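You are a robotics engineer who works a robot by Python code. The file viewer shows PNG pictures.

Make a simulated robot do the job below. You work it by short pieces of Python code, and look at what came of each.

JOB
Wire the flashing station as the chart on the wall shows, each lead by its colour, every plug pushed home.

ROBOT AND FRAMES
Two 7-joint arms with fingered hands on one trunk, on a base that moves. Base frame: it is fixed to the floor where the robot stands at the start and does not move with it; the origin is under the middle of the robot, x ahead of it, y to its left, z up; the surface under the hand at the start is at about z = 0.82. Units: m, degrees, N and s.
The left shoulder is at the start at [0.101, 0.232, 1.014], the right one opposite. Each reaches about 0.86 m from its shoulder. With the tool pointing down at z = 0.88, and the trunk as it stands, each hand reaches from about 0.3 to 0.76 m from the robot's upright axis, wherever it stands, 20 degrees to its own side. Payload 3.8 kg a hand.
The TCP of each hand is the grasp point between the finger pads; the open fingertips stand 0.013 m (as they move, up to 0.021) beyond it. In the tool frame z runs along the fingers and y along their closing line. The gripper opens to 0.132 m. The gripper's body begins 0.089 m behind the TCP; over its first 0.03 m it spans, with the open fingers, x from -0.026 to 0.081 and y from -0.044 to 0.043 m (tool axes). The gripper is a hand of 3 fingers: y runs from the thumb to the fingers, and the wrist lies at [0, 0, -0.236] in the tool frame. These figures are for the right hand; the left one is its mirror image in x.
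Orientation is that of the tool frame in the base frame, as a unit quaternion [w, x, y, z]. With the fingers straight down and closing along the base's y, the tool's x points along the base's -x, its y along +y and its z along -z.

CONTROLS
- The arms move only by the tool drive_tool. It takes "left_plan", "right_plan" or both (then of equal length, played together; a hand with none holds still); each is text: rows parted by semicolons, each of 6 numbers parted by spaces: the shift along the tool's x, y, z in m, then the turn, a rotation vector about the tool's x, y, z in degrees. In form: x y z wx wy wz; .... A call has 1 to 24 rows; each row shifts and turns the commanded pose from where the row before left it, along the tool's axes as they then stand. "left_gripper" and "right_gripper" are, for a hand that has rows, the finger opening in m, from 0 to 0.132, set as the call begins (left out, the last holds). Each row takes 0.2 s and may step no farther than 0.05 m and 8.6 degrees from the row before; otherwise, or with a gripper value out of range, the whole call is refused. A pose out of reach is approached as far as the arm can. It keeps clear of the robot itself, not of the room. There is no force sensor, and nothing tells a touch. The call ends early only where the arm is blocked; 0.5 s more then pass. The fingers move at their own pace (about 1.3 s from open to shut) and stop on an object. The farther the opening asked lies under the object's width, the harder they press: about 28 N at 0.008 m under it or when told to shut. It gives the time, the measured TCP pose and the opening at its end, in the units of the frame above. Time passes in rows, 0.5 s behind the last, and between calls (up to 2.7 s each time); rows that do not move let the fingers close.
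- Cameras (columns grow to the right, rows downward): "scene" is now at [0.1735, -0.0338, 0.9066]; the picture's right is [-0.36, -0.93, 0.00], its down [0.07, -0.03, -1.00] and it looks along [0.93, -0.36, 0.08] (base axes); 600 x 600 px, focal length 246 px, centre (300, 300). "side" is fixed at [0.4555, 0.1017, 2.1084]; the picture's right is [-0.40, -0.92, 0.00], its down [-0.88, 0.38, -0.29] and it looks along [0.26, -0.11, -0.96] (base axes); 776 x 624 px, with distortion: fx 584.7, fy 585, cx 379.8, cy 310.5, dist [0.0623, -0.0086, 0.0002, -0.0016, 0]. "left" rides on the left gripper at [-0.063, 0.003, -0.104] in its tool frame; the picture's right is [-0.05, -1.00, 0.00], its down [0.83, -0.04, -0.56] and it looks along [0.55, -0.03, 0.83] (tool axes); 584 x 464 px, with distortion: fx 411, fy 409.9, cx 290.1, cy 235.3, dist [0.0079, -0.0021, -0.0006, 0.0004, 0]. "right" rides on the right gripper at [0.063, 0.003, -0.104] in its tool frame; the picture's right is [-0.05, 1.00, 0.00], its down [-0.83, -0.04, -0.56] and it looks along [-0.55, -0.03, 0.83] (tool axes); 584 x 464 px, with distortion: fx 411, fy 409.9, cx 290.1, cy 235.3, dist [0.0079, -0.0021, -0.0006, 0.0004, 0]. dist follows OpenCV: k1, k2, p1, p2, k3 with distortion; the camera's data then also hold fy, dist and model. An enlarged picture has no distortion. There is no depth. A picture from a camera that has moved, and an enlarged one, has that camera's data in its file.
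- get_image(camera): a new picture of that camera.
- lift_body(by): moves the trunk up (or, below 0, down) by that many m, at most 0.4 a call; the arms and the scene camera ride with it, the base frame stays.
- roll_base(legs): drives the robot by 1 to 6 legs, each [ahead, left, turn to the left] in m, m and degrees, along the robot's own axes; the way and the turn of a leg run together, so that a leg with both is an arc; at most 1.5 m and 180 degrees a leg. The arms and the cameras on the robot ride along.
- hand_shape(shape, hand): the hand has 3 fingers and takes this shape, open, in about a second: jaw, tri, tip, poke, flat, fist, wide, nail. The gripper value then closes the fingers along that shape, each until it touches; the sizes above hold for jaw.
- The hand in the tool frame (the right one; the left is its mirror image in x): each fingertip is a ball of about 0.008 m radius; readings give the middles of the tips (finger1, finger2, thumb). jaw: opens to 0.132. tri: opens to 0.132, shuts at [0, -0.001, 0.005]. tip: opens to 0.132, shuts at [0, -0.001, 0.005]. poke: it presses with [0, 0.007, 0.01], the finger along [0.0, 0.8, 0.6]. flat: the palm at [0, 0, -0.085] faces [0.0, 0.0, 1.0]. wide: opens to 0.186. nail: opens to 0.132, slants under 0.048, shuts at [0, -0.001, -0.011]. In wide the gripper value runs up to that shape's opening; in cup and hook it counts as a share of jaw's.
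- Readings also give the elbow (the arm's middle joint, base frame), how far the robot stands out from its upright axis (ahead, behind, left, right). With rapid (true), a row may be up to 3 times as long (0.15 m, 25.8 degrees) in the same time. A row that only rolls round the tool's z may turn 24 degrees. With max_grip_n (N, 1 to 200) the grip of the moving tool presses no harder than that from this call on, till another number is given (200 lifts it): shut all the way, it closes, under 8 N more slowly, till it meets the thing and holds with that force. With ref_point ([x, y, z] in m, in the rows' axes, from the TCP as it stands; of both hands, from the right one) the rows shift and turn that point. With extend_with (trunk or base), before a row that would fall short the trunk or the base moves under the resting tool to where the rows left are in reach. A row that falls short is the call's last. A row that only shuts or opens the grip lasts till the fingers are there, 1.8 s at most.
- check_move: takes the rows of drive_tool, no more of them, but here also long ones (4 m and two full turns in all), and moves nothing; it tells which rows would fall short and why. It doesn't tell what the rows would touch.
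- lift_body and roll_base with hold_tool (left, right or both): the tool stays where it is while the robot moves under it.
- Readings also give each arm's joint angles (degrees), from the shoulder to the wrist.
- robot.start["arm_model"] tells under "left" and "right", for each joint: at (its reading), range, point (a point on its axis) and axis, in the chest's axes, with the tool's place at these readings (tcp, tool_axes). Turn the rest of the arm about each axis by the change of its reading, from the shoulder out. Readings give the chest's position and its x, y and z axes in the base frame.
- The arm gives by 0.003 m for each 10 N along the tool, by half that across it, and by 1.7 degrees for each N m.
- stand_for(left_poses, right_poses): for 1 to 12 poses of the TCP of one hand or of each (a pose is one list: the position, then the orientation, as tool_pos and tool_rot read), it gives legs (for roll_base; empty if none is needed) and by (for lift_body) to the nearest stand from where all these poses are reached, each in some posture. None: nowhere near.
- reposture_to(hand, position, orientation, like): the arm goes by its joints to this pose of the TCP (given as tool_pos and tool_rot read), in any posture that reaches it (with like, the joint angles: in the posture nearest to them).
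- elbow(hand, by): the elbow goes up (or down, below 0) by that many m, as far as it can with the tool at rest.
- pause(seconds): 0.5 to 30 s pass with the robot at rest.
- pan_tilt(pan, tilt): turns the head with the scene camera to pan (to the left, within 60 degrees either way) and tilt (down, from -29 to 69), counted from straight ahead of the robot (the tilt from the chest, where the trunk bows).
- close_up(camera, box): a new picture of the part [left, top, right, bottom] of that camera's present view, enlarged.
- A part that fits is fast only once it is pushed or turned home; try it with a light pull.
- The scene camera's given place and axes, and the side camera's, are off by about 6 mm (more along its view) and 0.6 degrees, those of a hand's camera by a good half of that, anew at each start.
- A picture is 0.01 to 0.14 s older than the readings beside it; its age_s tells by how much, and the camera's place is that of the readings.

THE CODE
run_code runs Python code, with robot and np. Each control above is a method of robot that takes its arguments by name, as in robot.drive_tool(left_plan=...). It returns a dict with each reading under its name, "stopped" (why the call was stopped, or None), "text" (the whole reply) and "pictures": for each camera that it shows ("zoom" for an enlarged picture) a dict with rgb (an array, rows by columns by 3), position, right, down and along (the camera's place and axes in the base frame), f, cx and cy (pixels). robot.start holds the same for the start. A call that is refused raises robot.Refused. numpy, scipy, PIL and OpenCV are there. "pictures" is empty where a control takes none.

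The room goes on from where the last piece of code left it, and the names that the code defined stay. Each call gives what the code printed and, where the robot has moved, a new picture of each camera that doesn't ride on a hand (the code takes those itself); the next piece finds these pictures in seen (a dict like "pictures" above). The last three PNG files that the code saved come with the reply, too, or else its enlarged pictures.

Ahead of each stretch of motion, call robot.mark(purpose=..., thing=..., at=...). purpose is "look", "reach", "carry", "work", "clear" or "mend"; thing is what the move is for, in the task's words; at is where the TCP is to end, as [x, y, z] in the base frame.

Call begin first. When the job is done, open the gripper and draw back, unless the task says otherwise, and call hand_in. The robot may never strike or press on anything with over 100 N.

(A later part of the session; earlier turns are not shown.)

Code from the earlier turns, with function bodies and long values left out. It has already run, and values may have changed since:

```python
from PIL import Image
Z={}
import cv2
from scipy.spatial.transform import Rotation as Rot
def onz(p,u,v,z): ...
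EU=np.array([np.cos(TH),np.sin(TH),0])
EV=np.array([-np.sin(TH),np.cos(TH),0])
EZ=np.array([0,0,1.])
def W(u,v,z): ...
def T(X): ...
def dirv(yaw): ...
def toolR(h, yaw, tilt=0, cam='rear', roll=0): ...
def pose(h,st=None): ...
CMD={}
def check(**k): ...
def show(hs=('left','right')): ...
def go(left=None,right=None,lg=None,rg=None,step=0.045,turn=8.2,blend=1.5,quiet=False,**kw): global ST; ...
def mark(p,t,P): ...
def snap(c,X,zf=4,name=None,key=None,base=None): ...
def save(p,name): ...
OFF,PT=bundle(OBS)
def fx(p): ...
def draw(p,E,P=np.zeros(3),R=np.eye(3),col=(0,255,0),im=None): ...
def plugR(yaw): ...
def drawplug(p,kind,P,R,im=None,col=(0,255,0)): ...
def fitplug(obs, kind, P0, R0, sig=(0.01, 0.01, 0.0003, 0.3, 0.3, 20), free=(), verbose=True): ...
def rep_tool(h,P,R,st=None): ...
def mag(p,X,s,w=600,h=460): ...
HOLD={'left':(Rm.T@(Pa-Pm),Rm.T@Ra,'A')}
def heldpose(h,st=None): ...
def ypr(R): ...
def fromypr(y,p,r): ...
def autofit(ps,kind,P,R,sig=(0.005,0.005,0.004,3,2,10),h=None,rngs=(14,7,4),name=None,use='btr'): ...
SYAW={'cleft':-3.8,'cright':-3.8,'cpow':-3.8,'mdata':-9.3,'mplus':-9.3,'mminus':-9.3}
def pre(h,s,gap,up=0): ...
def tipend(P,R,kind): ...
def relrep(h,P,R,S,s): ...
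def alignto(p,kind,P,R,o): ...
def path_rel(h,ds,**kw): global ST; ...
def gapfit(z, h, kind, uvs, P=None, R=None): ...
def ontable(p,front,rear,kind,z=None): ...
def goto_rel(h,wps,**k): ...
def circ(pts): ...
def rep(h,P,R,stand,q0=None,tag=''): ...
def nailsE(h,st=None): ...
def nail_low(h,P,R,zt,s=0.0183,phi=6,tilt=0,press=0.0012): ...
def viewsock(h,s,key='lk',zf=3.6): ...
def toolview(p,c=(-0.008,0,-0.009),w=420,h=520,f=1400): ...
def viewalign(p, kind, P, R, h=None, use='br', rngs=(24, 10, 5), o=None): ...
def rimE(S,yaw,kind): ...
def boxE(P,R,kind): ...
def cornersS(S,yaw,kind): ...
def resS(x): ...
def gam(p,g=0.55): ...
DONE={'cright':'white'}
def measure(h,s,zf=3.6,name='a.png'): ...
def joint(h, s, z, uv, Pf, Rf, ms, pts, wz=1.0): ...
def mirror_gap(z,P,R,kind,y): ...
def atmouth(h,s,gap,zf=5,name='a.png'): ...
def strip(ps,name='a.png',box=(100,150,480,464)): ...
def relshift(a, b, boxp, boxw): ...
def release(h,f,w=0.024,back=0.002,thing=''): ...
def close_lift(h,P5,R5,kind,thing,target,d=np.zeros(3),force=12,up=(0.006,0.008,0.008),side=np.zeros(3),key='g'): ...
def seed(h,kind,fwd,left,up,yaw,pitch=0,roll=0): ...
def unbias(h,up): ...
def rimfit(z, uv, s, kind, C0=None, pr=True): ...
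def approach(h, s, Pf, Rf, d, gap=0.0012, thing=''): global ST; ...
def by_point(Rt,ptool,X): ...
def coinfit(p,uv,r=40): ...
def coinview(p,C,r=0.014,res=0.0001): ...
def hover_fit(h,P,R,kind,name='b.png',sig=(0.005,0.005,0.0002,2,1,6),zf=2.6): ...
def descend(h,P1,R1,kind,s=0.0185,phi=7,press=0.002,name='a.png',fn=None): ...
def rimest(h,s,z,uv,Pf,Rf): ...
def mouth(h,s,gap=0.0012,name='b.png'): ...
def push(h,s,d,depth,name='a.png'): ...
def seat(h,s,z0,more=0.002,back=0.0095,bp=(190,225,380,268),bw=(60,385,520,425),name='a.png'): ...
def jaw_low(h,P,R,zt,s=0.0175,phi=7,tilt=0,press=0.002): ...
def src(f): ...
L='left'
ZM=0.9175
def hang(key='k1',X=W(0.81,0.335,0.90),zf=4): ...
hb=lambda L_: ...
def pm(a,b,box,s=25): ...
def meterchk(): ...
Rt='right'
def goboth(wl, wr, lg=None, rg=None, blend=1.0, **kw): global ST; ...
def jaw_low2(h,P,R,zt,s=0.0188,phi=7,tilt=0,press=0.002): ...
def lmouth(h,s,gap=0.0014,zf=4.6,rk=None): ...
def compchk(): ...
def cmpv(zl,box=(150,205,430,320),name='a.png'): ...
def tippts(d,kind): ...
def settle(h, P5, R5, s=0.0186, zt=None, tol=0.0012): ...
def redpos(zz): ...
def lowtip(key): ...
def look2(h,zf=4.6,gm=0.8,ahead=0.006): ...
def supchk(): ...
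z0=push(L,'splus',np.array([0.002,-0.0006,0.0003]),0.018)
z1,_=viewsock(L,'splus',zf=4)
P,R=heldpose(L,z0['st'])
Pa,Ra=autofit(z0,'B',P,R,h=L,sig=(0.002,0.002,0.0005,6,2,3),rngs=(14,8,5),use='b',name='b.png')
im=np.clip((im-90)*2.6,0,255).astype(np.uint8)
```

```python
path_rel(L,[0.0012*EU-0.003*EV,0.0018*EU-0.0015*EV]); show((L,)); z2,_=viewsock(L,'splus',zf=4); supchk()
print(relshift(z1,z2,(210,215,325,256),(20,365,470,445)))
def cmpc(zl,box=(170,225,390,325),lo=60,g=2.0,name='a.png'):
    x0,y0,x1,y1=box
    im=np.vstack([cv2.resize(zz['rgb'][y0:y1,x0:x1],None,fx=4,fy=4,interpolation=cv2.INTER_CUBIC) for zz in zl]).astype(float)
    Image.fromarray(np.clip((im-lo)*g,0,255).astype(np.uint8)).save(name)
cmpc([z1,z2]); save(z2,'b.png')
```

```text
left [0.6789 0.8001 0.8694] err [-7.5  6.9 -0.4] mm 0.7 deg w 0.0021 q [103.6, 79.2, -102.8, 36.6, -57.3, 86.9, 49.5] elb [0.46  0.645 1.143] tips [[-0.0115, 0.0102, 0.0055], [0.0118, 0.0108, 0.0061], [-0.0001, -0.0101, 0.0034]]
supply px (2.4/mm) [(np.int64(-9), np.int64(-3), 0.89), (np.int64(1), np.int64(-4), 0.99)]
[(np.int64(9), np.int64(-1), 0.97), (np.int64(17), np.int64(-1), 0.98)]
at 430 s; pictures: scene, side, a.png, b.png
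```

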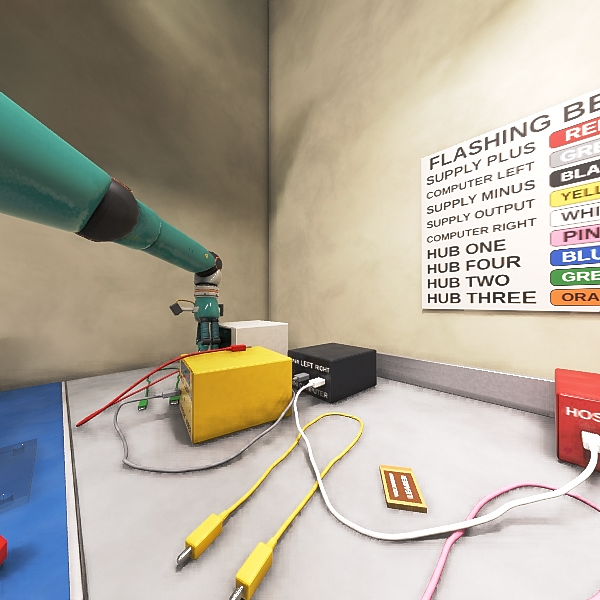

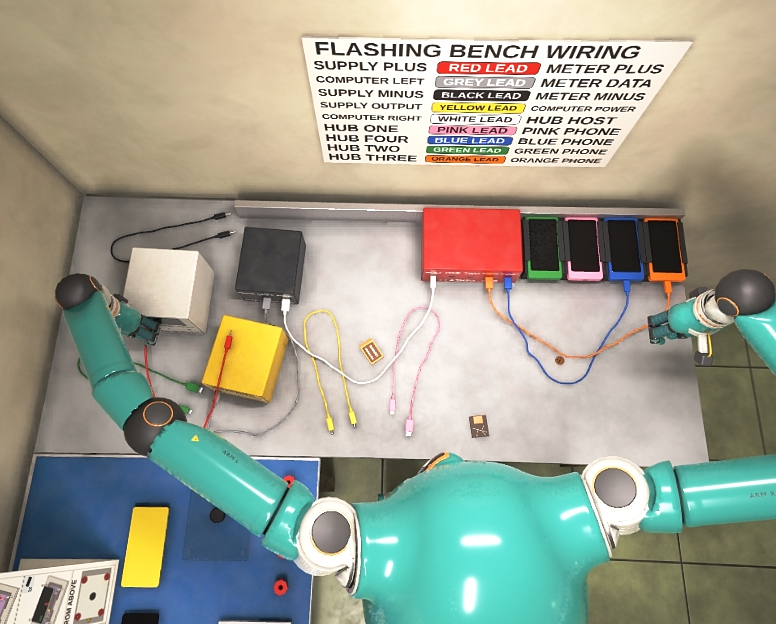

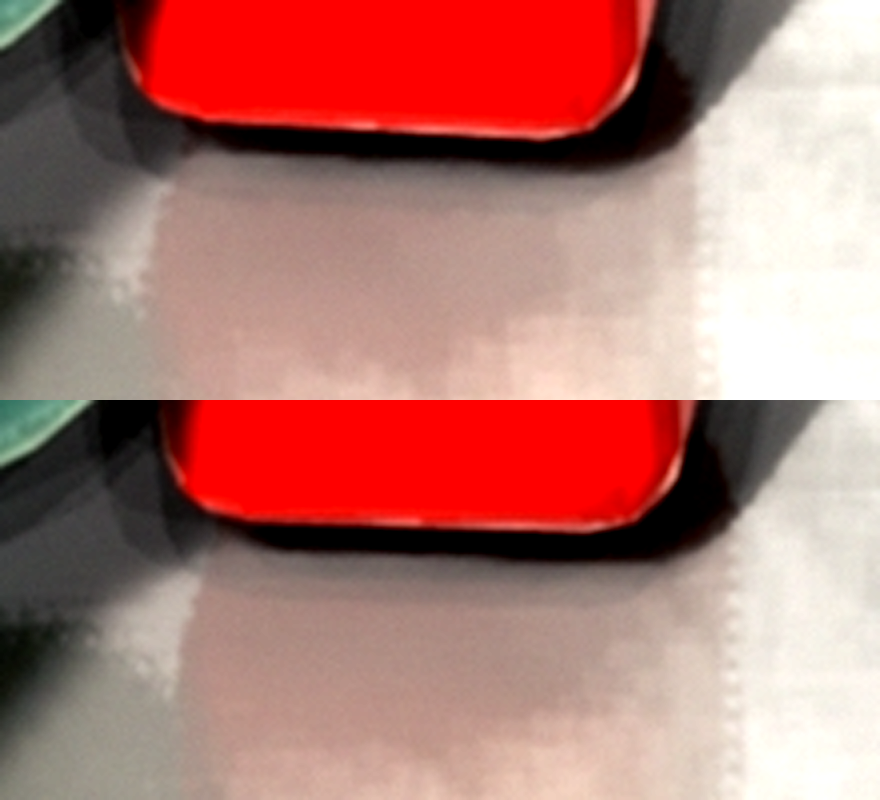

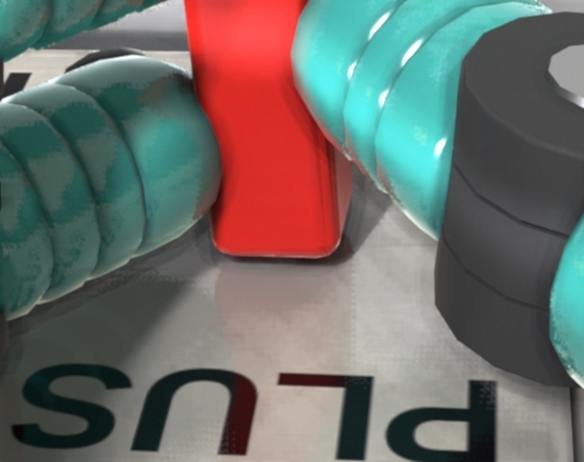

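```python
Pc,Rc=CMD[L]; Pm,_=pose(L)
tgt=Pm+0.0009*EU+0.0018*EV-0.0035*EU; dv=(tgt-Pc)*[1,1,0]
path_rel(L,[dv*0.4,dv*0.35,dv*0.25]); show((L,)); z3,_=viewsock(L,'splus',zf=4); supchk()
print(relshift(z2,z3,(220,215,335,256),(220,365,380,445)))
cmpc([z2,z3]); save(z3,'b.png')
zs=fx(snap('scene',PT['mdata'],6)); save(mag(zs,PT['mdata']-0.004*EU,5),'c.png')
```

```text
left [0.6774 0.8006 0.8692] err [ 1.  -1.3 -0.6] mm 0.8 deg w 0.0022 q [103.5, 79.7, -102.8, 37.1, -57.4, 86.7, 49.3] elb [0.459 0.646 1.14 ] tips [[-0.0118, 0.0096, 0.0052], [0.0112, 0.0124, 0.006], [-0.0001, -0.0101, 0.0034]]
supply px (2.4/mm) [(np.int64(-9), np.int64(-3), 0.89), (np.int64(1), np.int64(-4), 0.99)]
[(np.int64(-4), np.int64(6), 0.95), (np.int64(-9), np.int64(6), 1.0)]
at 430 s; pictures: scene, side, a.png, b.png, c.png
```

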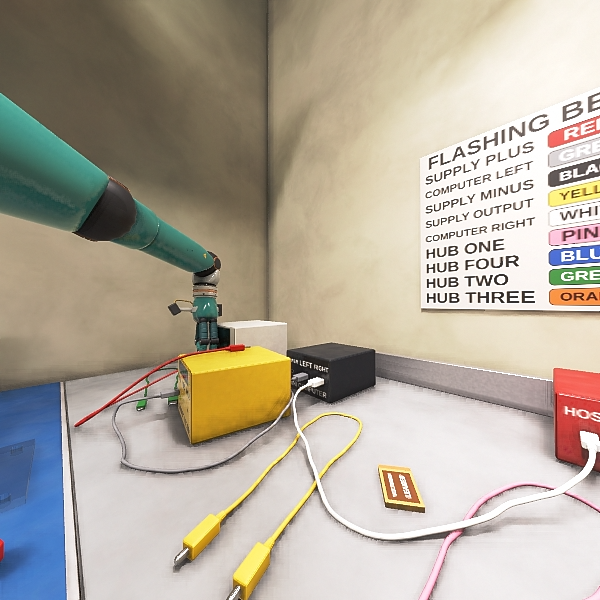

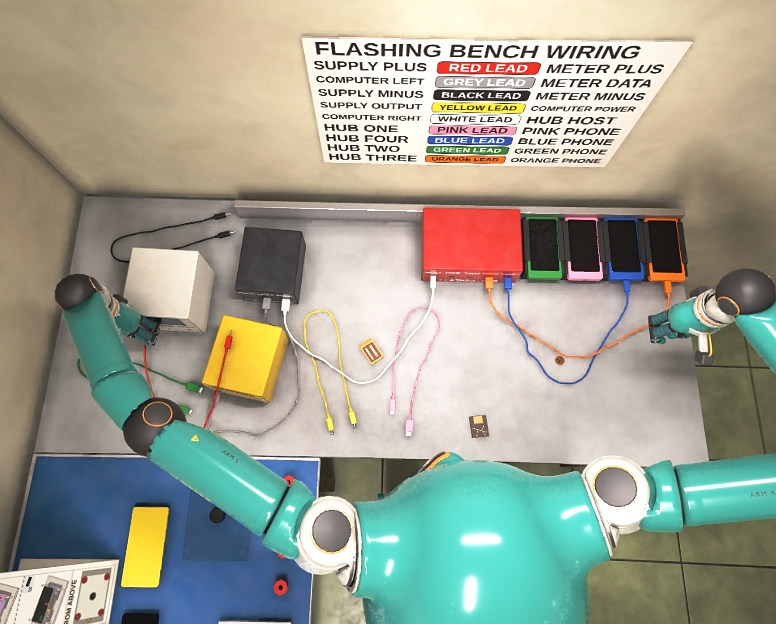

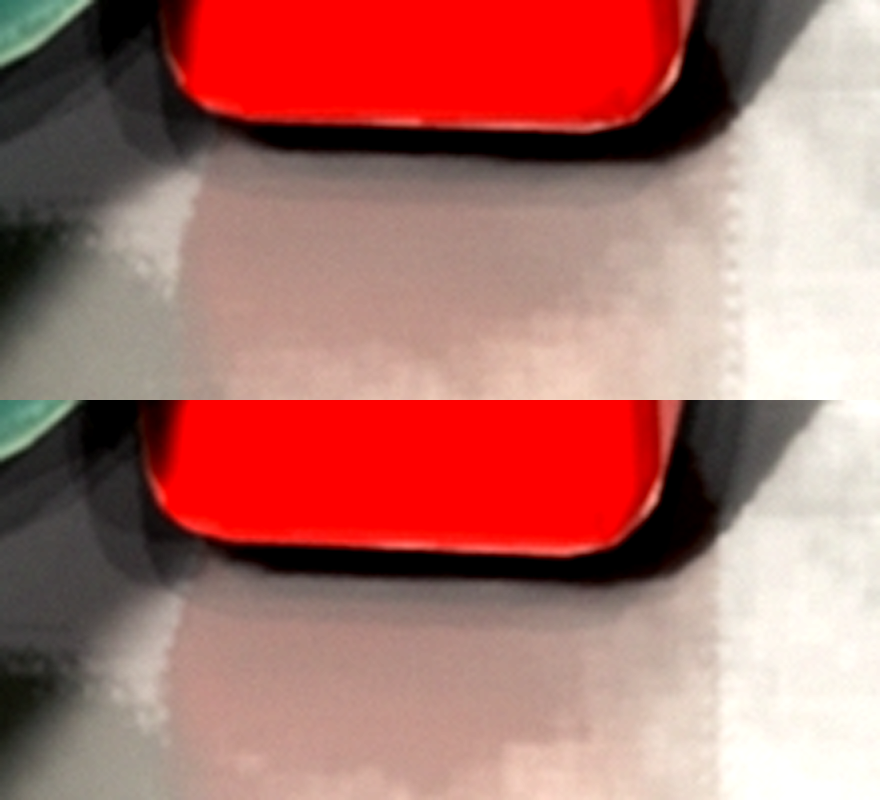

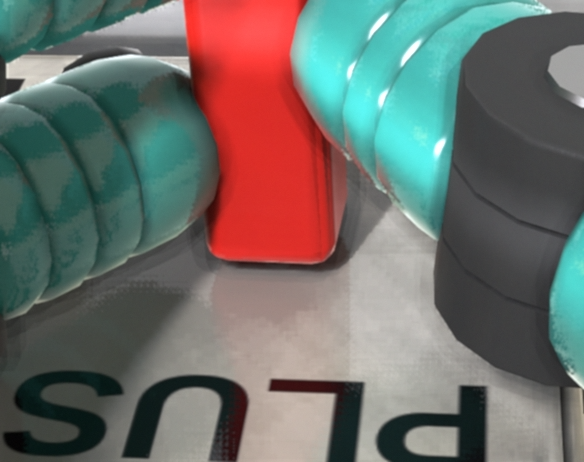

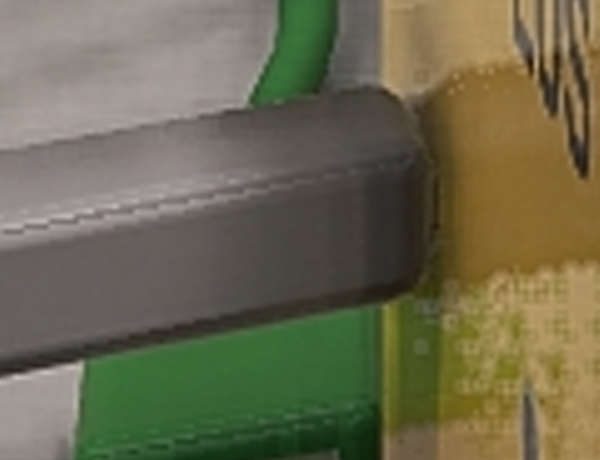

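```python
path_rel(L,[-0.0025*EU+0.0008*EV]); show((L,)); z4,_=viewsock(L,'splus',zf=4); supchk()
print(relshift(z3,z4,(215,220,330,261),(210,370,375,450)))
save(z4,'b.png')
zr=fx(snap('side',W(0.65,0.60,0.92),6,name='a.png',key='r2'))
```

```text
left [0.6766 0.8014 0.87  ] err [ 2.7 -1.3  0.2] mm 0.7 deg w 0.0022 q [103.6, 79.8, -102.8, 37.2, -57.5, 86.7, 49.2] elb [0.458 0.646 1.14 ] tips [[-0.0118, 0.0096, 0.0052], [0.0112, 0.0124, 0.006], [-0.0001, -0.0101, 0.0034]]
supply px (2.4/mm) [(np.int64(-9), np.int64(-3), 0.89), (np.int64(1), np.int64(-4), 0.99)]
[(np.int64(-3), np.int64(3), 0.96), (np.int64(-6), np.int64(2), 1.0)]
at 431 s; pictures: scene, side, b.png, a.png
```

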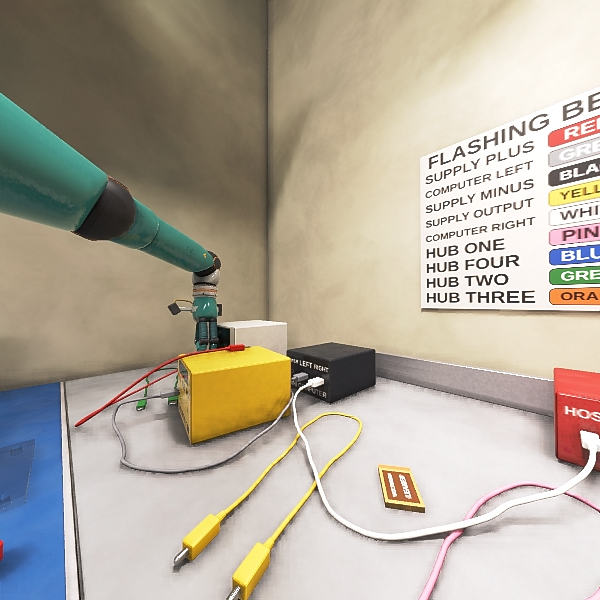

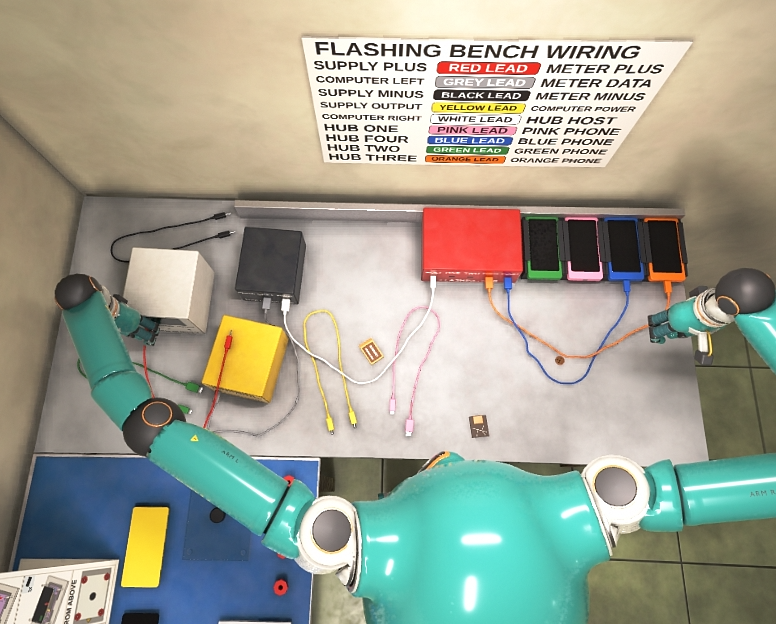

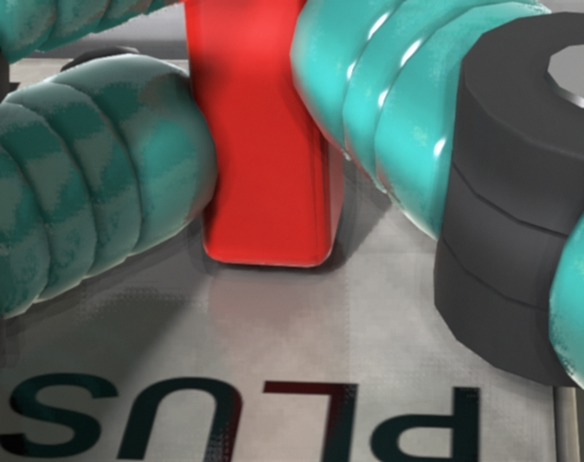

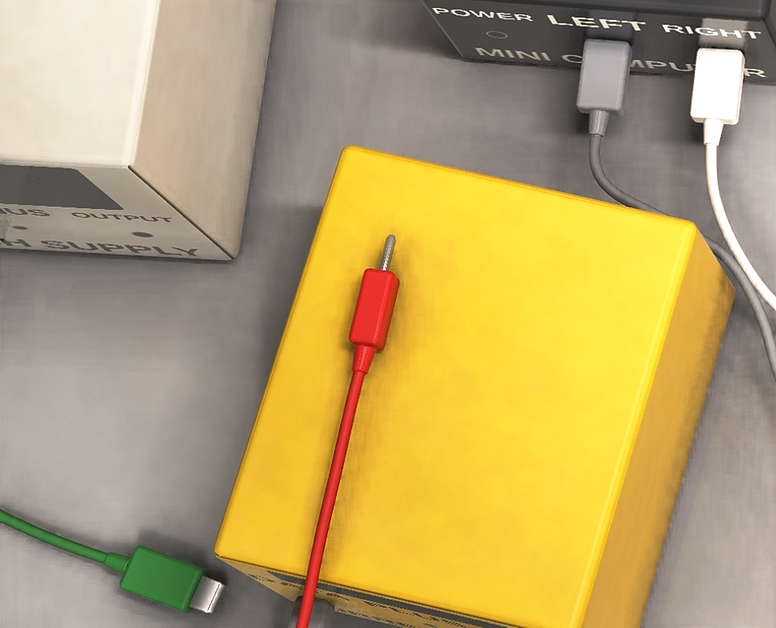

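```python
DONE['splus']='red'
P,R=ontable(zr,(378,272),(366,343),'B',ZM); print(T(P).round(4),ypr(R).round(1))
Pg,Rg=jaw_low2(L,P,R,ZM,s=0.0186,phi=6)
Pc,Rc=CMD[L]; HOLD.pop(L,None)
mark('clear','red lead, first plug',Pc+0.08*EZ)
w0=[(Pc+0.0025*EU-0.0005*EV,Rc,0.0015),(Pc+0.02*EZ,Rc,0.012),(Pc+0.06*EZ-0.012*EU,Rc,0.025)]
go(left=w0,lg=0.019,blend=0.8)
zl=fx(snap(L,W(0.697,0.785,0.861),3.0,name='c.png',key='spl'))
mark('reach','red lead, second plug',Pg)
w=[(W(0.645,0.76,0.975),Rg,0.04),(Pg+0.045*EZ+0.02*EV,Rg,0.04),(Pg+0.024*EZ,Rg,0.016)]
go(left=w,blend=1.2)
P1,R1=hover_fit(L,P,R,'B',sig=(0.005,0.005,0.002,6,3,6))
zs=fx(snap('scene',P,6,name='a.png'))
```

```text
[0.6652 0.6005 0.923 ] [-4.  0.  0.]
rows 6 clock 433.2
left [0.663  0.8022 0.9303] err [ 1.1 -0.5  0.5] mm 0.1 deg w 0.0202 q [111.3, 83.9, -102.7, 40.0, -61.9, 93.5, 51.1] elb [0.44  0.65  1.171] tips [[-0.0119, 0.0177, 0.0043], [0.012, 0.0169, 0.0043], [0.0, -0.0194, 0.0045]]
rows 9 clock 435.4
left [0.6463 0.6009 0.9513] err [-0.2 -0.  -1.6] mm 0.1 deg w 0.0202 q [127.5, 100.1, -102.1, 104.4, -73.8, 84.5, 98.8] elb [0.355 0.668 1.209] tips [[-0.0119, 0.0177, 0.0043], [0.012, 0.0169, 0.0043], [0.0, -0.0194, 0.0045]]
auto dx [0.05 1.47 0.92] [-0.2  1.6 -2.8] sd [0.58 0.09 0.88] [1.3 1.2 0.2] n 87 in 77
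[0.6653 0.6019 0.9239] [-6.7  1.6 -0.2]
at 435 s; pictures: scene, side, c.png, b.png, a.png
```

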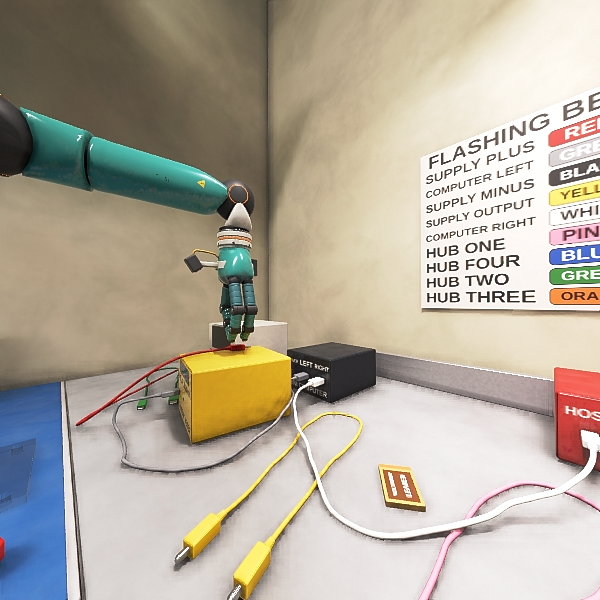

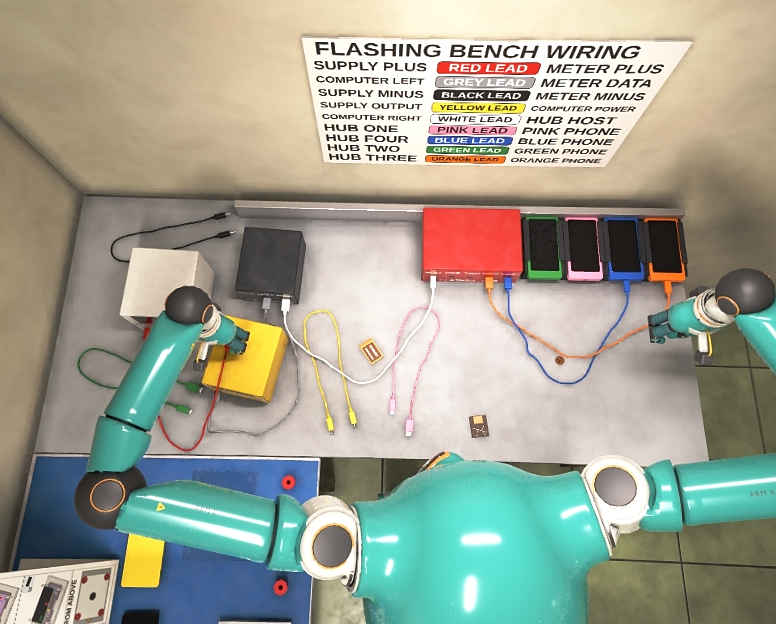

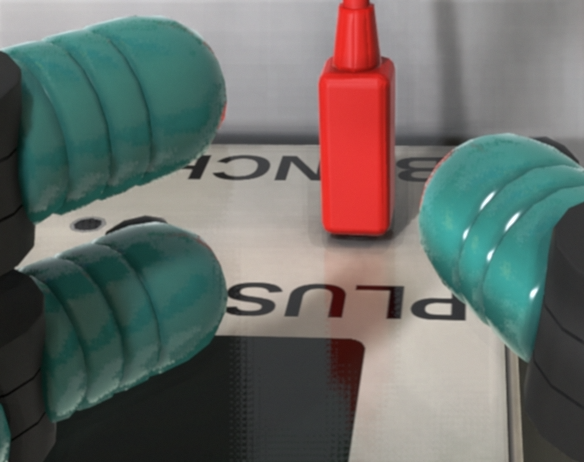

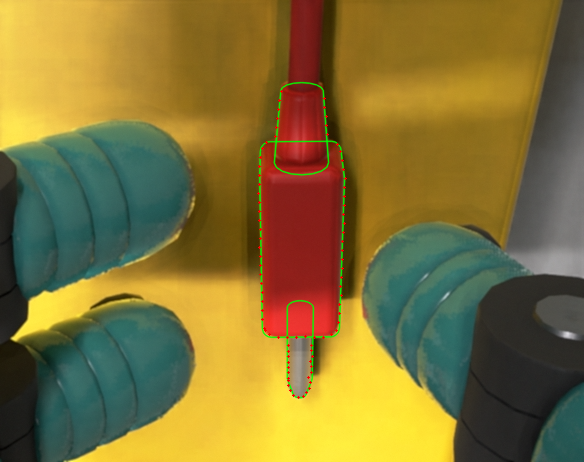

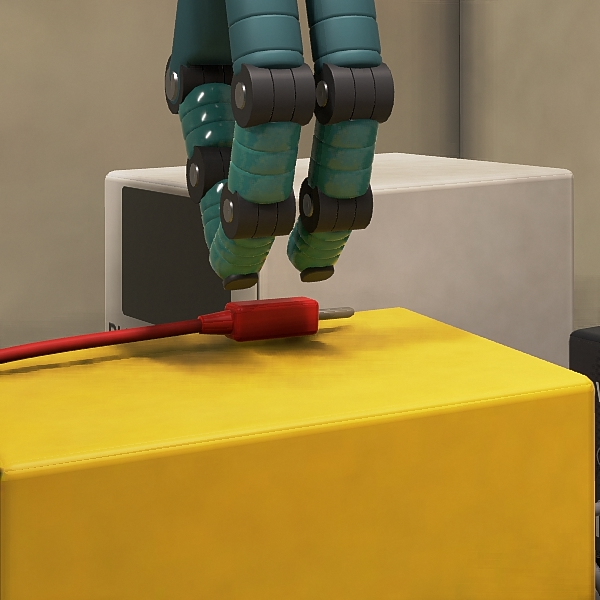

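```python
zl=fx(Z['spl'])
Pq,Rq=autofit(zl,'B',W(0.697,0.8005,0.861),fromypr(-1,0,3),h=L,sig=(0.004,0.004,0.0001,6,1.0,3),rngs=(20,10,5,3),use='br',name='a.png'); print(T(Pq).round(4),ypr(Rq).round(1))
im=cv2.resize(zl['rgb'][130:360,50:440],None,fx=3,fy=3,interpolation=cv2.INTER_CUBIC); Image.fromarray(im).save('b.png')
Sm=onz(zl,90.5,224.5,0.861); a_=onz(zl,220,336,0.894); b_=onz(zl,355,339,0.894); yw=np.degrees(np.arctan2(-(T(b_-a_)[0]),T(b_-a_)[1])); print(T(Sm).round(4),yw)
for y_ in (yw,-1.5,-2.0): print(y_,'gap mm',((Sm-Pq)@dirv(y_)*1000).round(2))
```

```text
auto dx [-0.55 -2.88  0.  ] [-2.9 -0.  -1.9] sd [0.21 0.13 0.1 ] [1.1 1.  0.4] n 57 in 53
[0.6964 0.7976 0.8608] [-2.9  0.   0.1]
[0.6961 0.7525 0.861 ] -1.7412321682775296
-1.7412321682775296 gap mm 1.05
-1.5 gap mm 0.86
-2.0 gap mm 1.25
at 435 s; pictures: a.png, b.png
```

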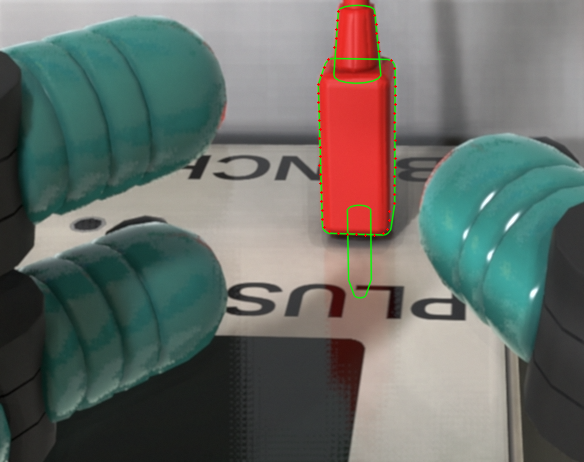

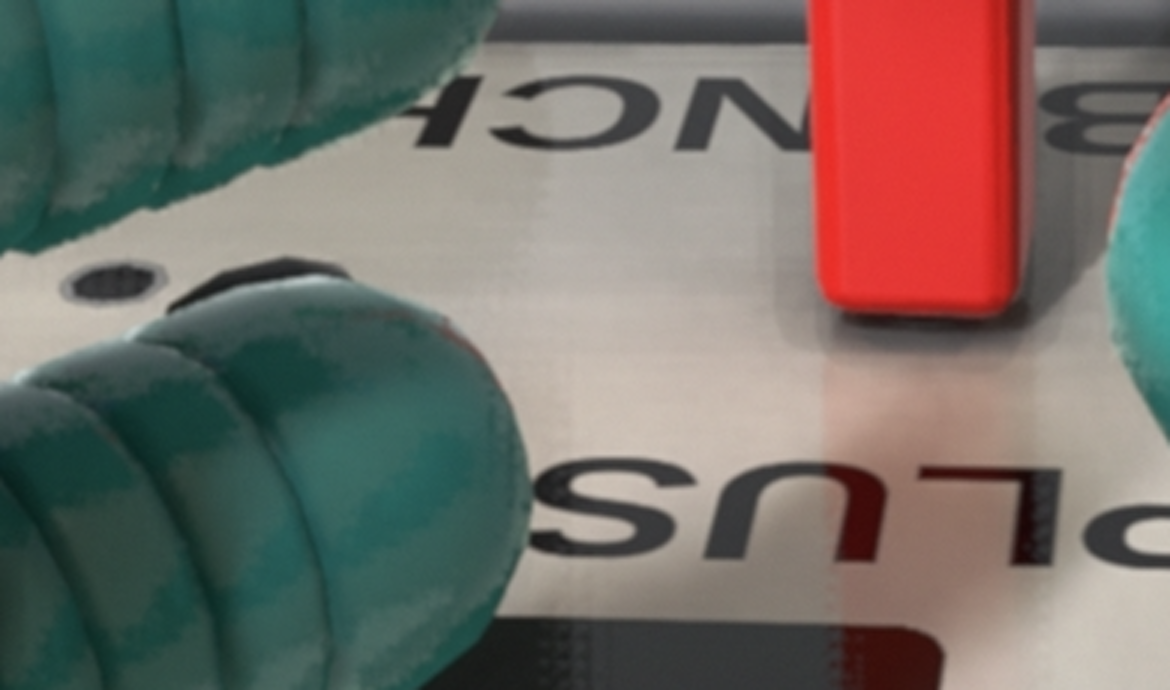

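```python
PT['splus']=W(0.6974,0.7976,0.861); PT['sminus']=W(0.6961,0.7525,0.861); PT['sout']=W(0.6947,0.7072,0.861)
for s in ('splus','sminus','sout'): SYAW[s]=-1.7
def descend2(h,P1,R1,kind,zt,s=0.0186,phi=6,press=0.0015):
    Pg,Rg=jaw_low2(h,P1,R1,zt,s=s,phi=phi,press=press)
    goto_rel(h,[(Pg+0.008*EZ,Rg,0.014),(Pg,Rg,0.004)],blend=0.4)
    z=fx(snap(h,(290,225),2.5,key='dn')); P5,R5=autofit(z,kind,P1,R1,h=h,sig=(0.004,0.004,0.0005,3,2,5),rngs=(24,12,7,4),name='a.png'); rep_tool(h,P5,R5); return P5,R5
P5,R5=descend2(L,P1,R1,'B',0.918,s=0.0180)
```

```text
rows 4 clock 436.4
left [0.6467 0.6032 0.9319] err [-0.8 -0.1  0.4] mm 0.3 deg w 0.0203 q [125.0, 99.8, -102.7, 104.8, -74.8, 81.5, 95.9] elb [0.358 0.673 1.201] tips [[-0.0119, 0.0177, 0.0043], [0.012, 0.0169, 0.0043], [0.0, -0.0194, 0.0045]]
auto dx [0.18 0.46 0.14] [-0.3 -0.3 -0.2] sd [0.35 0.09 0.41] [1.1 1.  0.2] n 90 in 75
in hand: front face fwd/left/up mm [18.55  3.37 -7.8 ] yaw/pitch(down+)/roll [ 6.   1.2 -0.7]
at 436 s; pictures: scene, side, a.png
```

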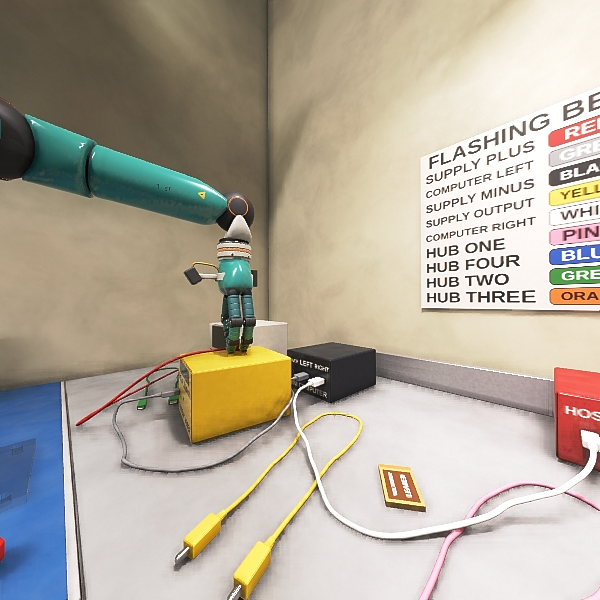

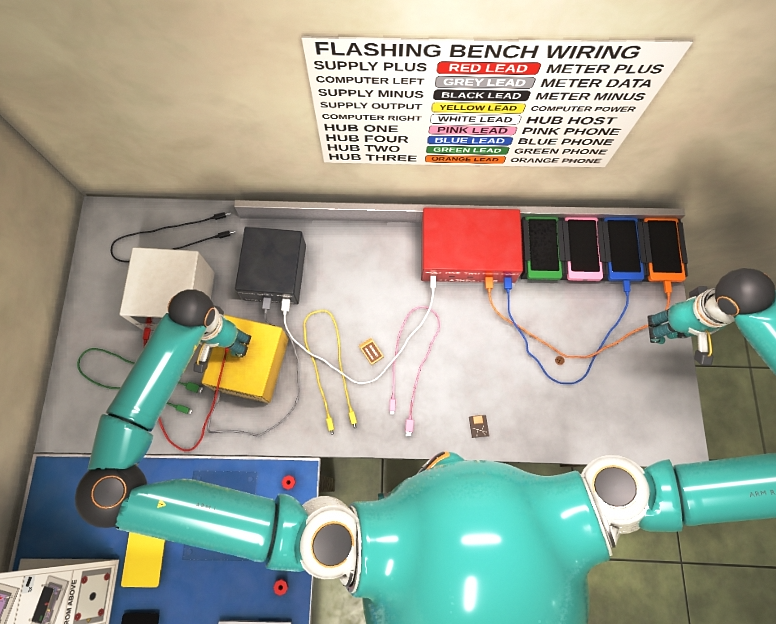

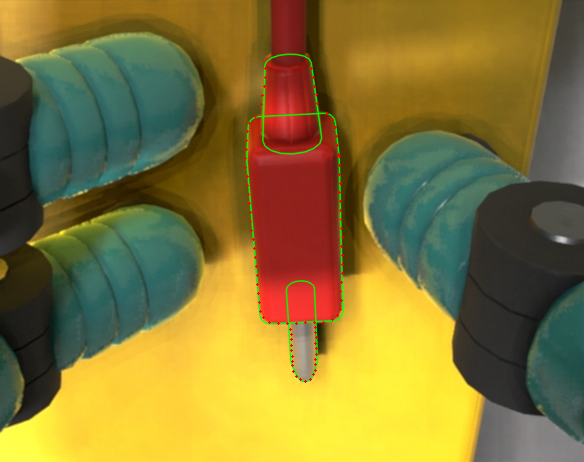

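```python
SYAW['mdata']=SYAW['mplus']=SYAW['mminus']=-11.5
PT['mplus']=PT['mdata']-0.042*dirv(78.5); PT['mminus']=PT['mdata']-0.084*dirv(78.5); print(T(PT['mplus']))
z=close_lift(L,P5,R5,'B','red lead, second plug',PT['mplus'],d=-0.001*EZ,force=12,key='rb2')
Pp,Rp=pre(L,'mplus',0.010); f=plugR(-11.5)[:,0]
wl=[(W(0.60,0.60,0.99),Rp,0.035),(Pp-0.012*f+0.11*EZ,Rp,0.035),(Pp-0.008*f+0.03*EZ,Rp,0.03),(Pp,Rp,0.012)]
Rst=toolR(Rt,65,55); Pst=W(0.657,0.548,0.9395)
ws=[(W(0.68,0.05,1.07),toolR(Rt,33,20)),(W(0.665,0.38,1.03),toolR(Rt,60,48)),(Pst+0.03*EZ-0.015*EV,Rst,0.035),(Pst+0.002*EZ,Rst,0.012)]
check(left=wl,right=ws)
```

```text
[0.5539 0.5894 0.861 ]
left [0.6469 0.6021 0.9528] err [-0.6 -1.2  0.3] mm 0.2 deg w 0.0068 q [126.5, 100.0, -100.7, 104.0, -73.8, 84.9, 95.7] elb [0.357 0.67  1.207] tips [[-0.0119, 0.0097, 0.0051], [0.013, 0.0103, 0.0056], [-0.0004, -0.0116, 0.0034]]
auto dx [ 0.62 -1.23 -0.01] [ 4.  -1.4  0.6] sd [0.83 0.07 1.  ] [1.7 1.  0.2] n 61 in 50
in hand: front face fwd/left/up mm [19.3   2.21 -7.82] yaw/pitch(down+)/roll [ 6.5 -0.3  3.4]
N 23 every row is in reach
left fingertips at the last pose, as now bent (base frame): [[0.699, 0.329, 0.864], [0.717, 0.313, 0.864], [0.723, 0.337, 0.864]]
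right fingertips at the last pose, as now bent (base frame): [[0.817, 0.228, 0.929], [0.828, 0.237, 0.949], [0.835, 0.216, 0.94]]
at 439 s; pictures: scene, side, a.png
```

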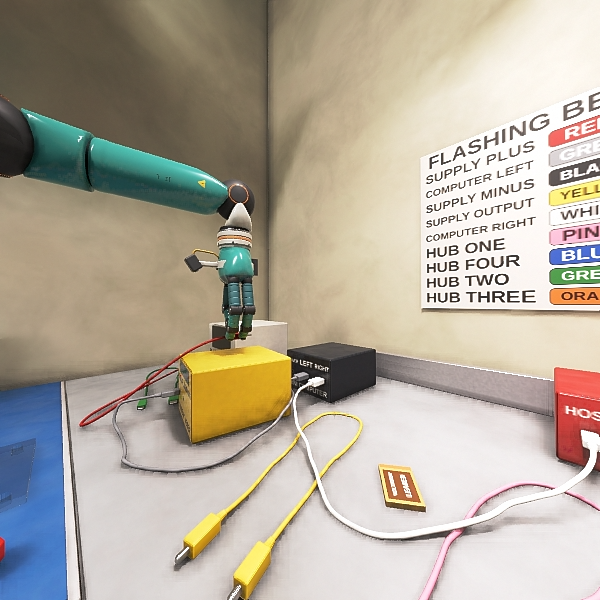

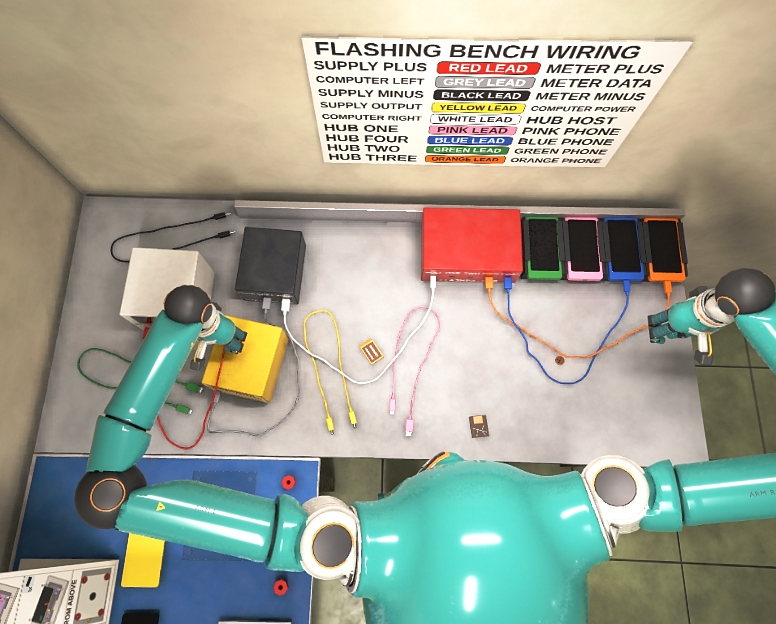

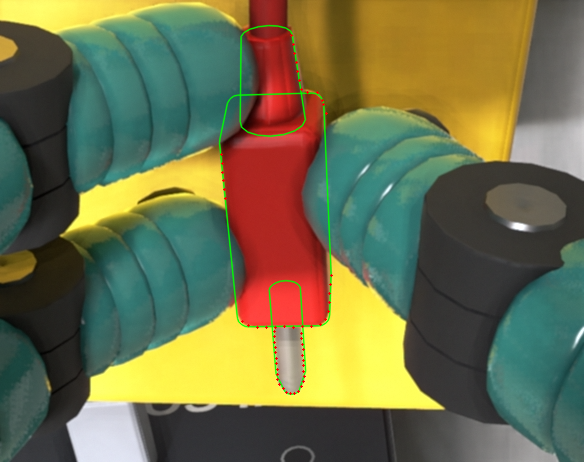

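```python
def deroll(h):
    p,r,k=HOLD[h]; sg=-1 if h=='right' else 1; B=np.diag([sg,-sg,-1.]); e=Rot.from_matrix(B@r).as_euler('ZYX'); HOLD[h]=(p,B@Rot.from_euler('ZYX',[e[0],e[1],0]).as_matrix(),k)
deroll(L); Pp,Rp=pre(L,'mplus',0.010)
wl=[(W(0.60,0.60,0.99),Rp,0.03),(Pp-0.012*f+0.11*EZ,Rp,0.03),(Pp-0.008*f+0.03*EZ,Rp,0.022),(Pp,Rp,0.01)]
ws=ws+[(W(0.657,0.548,0.9315),Rst,0.005)]
goboth(wl,ws,blend=1.1)
z,P,R=look2(L,zf=3.2,gm=0.75,ahead=0.004)
zs=fx(snap('scene',tipend(P,R,'B'),6,key='m1s')); m=mag(zs,tipend(P,R,'B')+0.002*f,5,w=760,h=460); save(m,'b.png')
```

```text
rows 25
left [0.5089 0.5959 0.869 ] err [-2.7 -2.1  0.1] mm 0.4 deg w 0.0067 q [122.0, 122.1, -110.5, 130.1, -85.3, 74.6, 93.3] elb [0.234 0.677 1.184] tips [[-0.0119, 0.0097, 0.0051], [0.013, 0.0103, 0.0056], [-0.0004, -0.0116, 0.0034]]
right [0.6556 0.5502 0.9384] err [-1.4  2.2  6.9] mm 0.6 deg w 0.0032 q [111.2, 3.5, -73.5, 79.8, 38.5, -53.1, -31.9] elb [0.638 0.083 1.075] tips [[0.0123, 0.0093, 0.0049], [-0.0121, 0.0097, 0.0052], [-0.0002, -0.0106, 0.0037]]
at 446 s; pictures: scene, side, a.png, b.png
```

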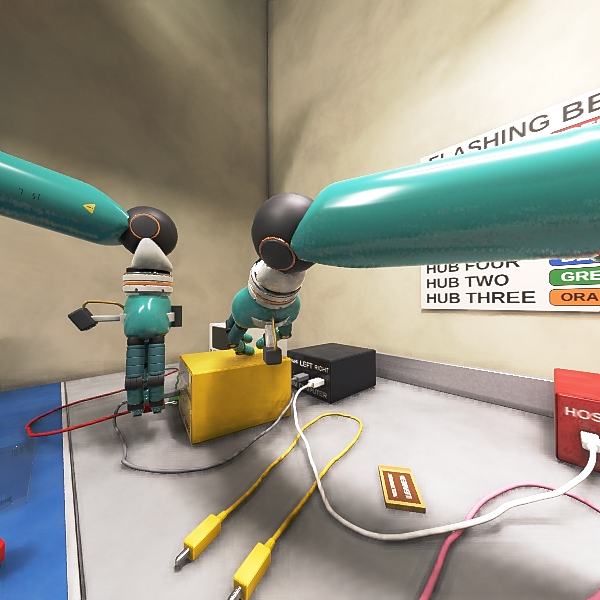

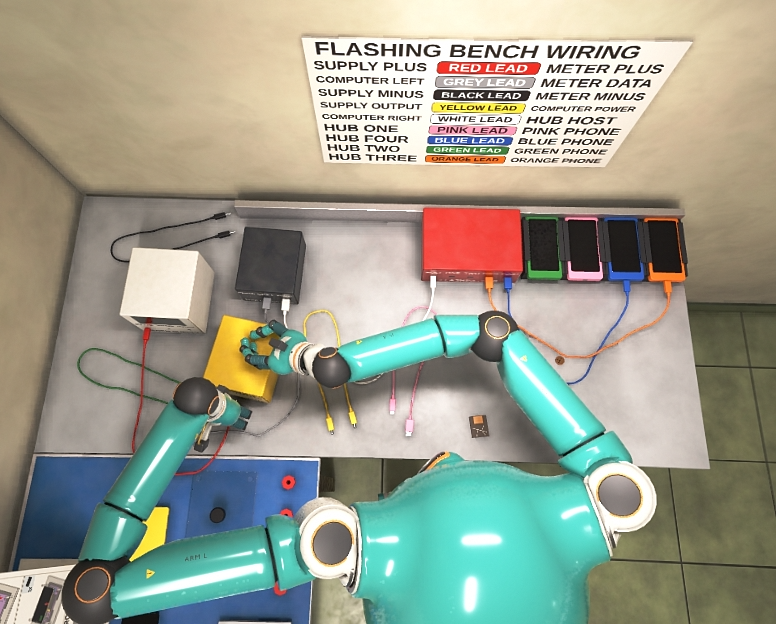

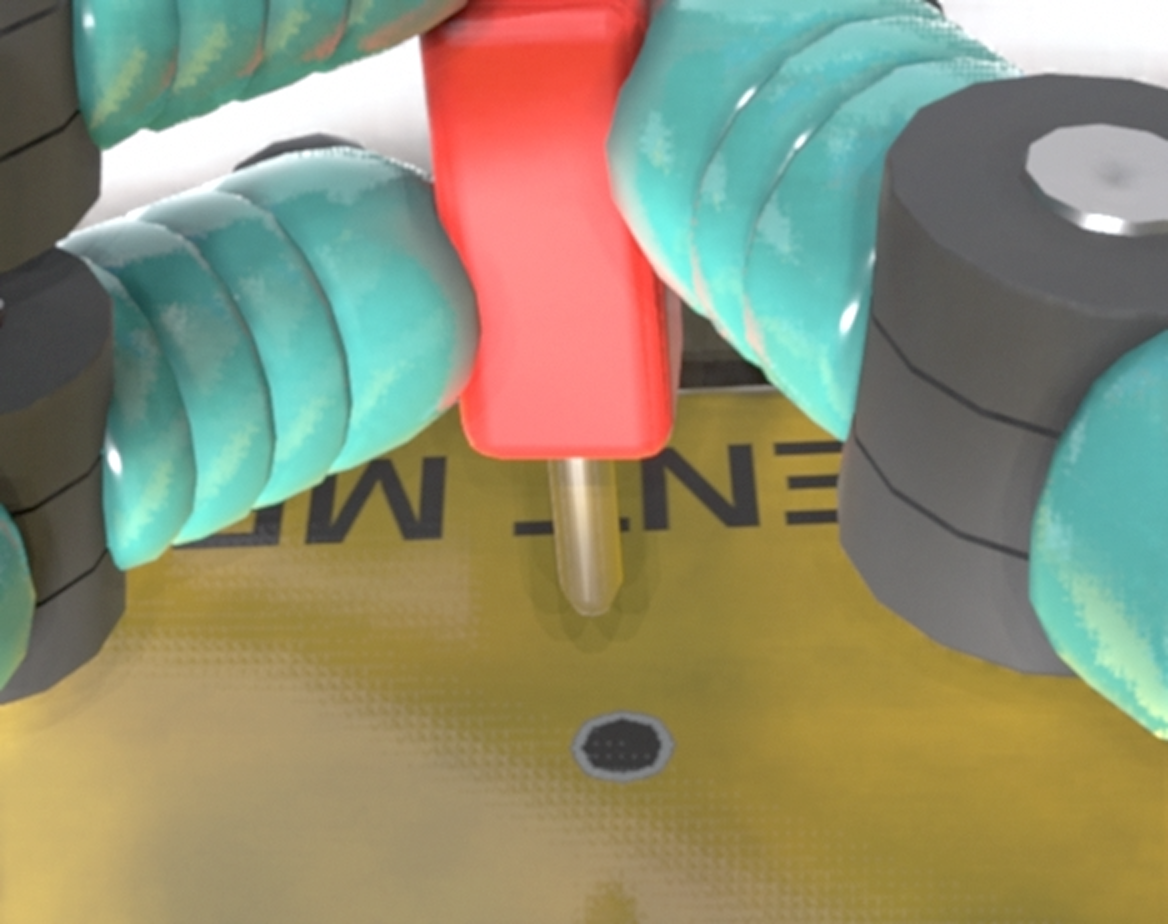

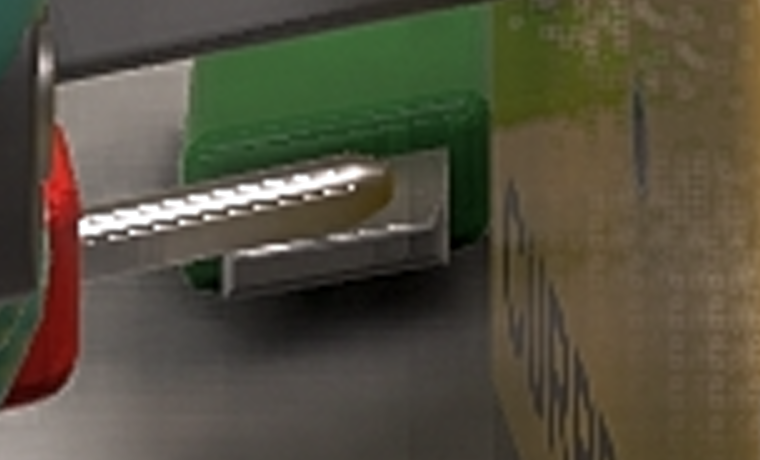

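```python
show()
obs=[(z,{'b':hb([(423,45),(430,120),(436,190),(462,400),(466,432),(500,459),(540,460),(635,459),(673,425),(681,360),(680,310)]),'t':hb([(550,470),(555,530),(560,585),(592,615),(621,580),(618,520),(614,468)])})]
P,R=heldpose(L)
Pf,Rf,_=fitplug(obs,'B',P,R,sig=(0.003,0.003,0.0008,15,4,5)); p_,r_=rep_tool(L,Pf,Rf); print(ypr(Rf).round(1))
uv=np.array([623,746])/2
X=onz(z,*uv,0.861); print(T(X).round(4)); relrep(L,Pf,Rf,X,'mplus')
ms=alignto(m,'B',Pf,Rf,{'t':[(90,207),(200,184),(330,156),(394,180),(330,228),(200,256),(90,279)]})
S,d=joint(L,'mplus',z,uv,Pf,Rf,ms,[((0,0),(640,137))])
save(draw(ms,rimE(S,SYAW['mplus'],'B'),im=drawplug(ms,'B',Pf,Rf)),'b.png'); g=gam(z,0.7); save(draw(g,rimE(S,SYAW['mplus'],'B'),im=drawplug(g,'B',Pf,Rf)),'a.png')
```

```text
left [0.5089 0.5959 0.869 ] err [-2.7 -2.1  0.1] mm 0.4 deg w 0.0067 q [122.0, 122.1, -110.5, 130.1, -85.3, 74.6, 93.3] elb [0.234 0.677 1.184] tips [[-0.0119, 0.0097, 0.0051], [0.013, 0.0103, 0.0056], [-0.0004, -0.0116, 0.0034]]
right [0.6556 0.5502 0.9384] err [-1.4  2.2  6.9] mm 0.6 deg w 0.0032 q [111.2, 3.5, -73.5, 79.8, 38.5, -53.1, -31.9] elb [0.638 0.083 1.075] tips [[0.0123, 0.0093, 0.0049], [-0.0121, 0.0097, 0.0052], [-0.0002, -0.0106, 0.0037]]
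fit dx [ 0.86  0.19 -0.33] [ 5.1 -0.9  0.5] sd [0.66 0.07 0.8 ] [1.3 1.  0.3] {} res px [-0.5  0.1  0.9 -0.7 -0.9 -0.2  0.3 -0.1 -1.   0.2 -0.2 -1.2 -1.1  1.7 -0.8  1.3 -1.1 -1.3]
in hand: front face fwd/left/up mm [20.13  2.5  -8.14] yaw/pitch(down+)/roll [ 6.9 -1.2  5.1]
[-10.8  -1.    4.8]
[0.5533 0.5885 0.861 ]
socket from tip: ahead/left/up mm [11.    1.24  0.01] plug yaw/pitch/roll [ 0.7 -1.   4.8]
shift [ 98.7 -64. ] [  3.6   2.2   1.3 -33.3 -12.2 -13.9  -9.3]
[0.5513 0.5887 0.861 ] [ -2.5 -12.5   5.6  -7.4]
socket from tip: ahead/left/up mm [8.97 1.03 0.02] plug yaw/pitch/roll [ 0.7 -1.   4.8]
at 446 s; pictures: b.png, a.png
```

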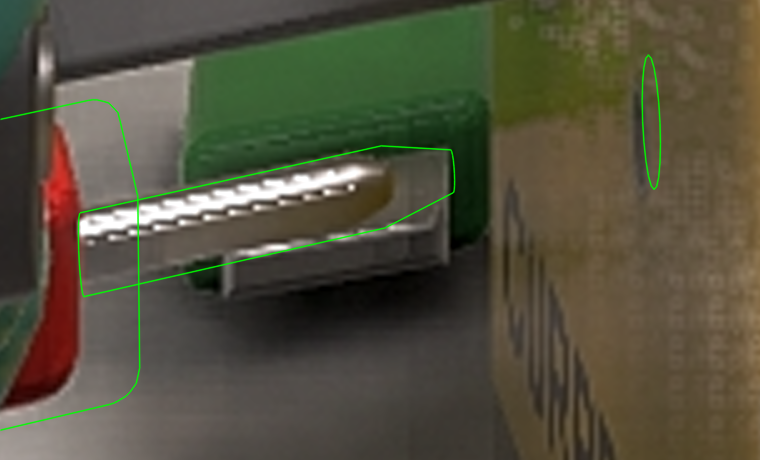

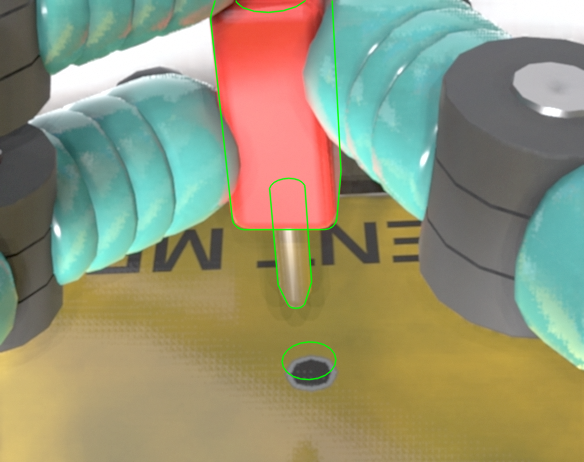

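```python
d=np.array([0.0110,0.0012,0.0])
S=approach(L,'mplus',Pf,Rf,d,gap=0.002,thing='red lead into meter PLUS')
z,P,R=look2(L)
print(S,T(S))
zs=fx(snap('scene',S,6,key='m2')); save(gam(zs,0.8),'b.png')
```

```text
left [0.5209 0.5975 0.8695] err [-0.1 -1.   0.1] mm 0.3 deg w 0.0067 q [122.0, 119.4, -110.8, 124.3, -78.9, 74.5, 87.6] elb [0.25  0.677 1.183] tips [[-0.0119, 0.0097, 0.0051], [0.013, 0.0103, 0.0056], [-0.0004, -0.0116, 0.0034]]
[0.7492 0.3021 0.861 ] [0.5533 0.5885 0.861 ]
at 447 s; pictures: scene, side, a.png, b.png
```

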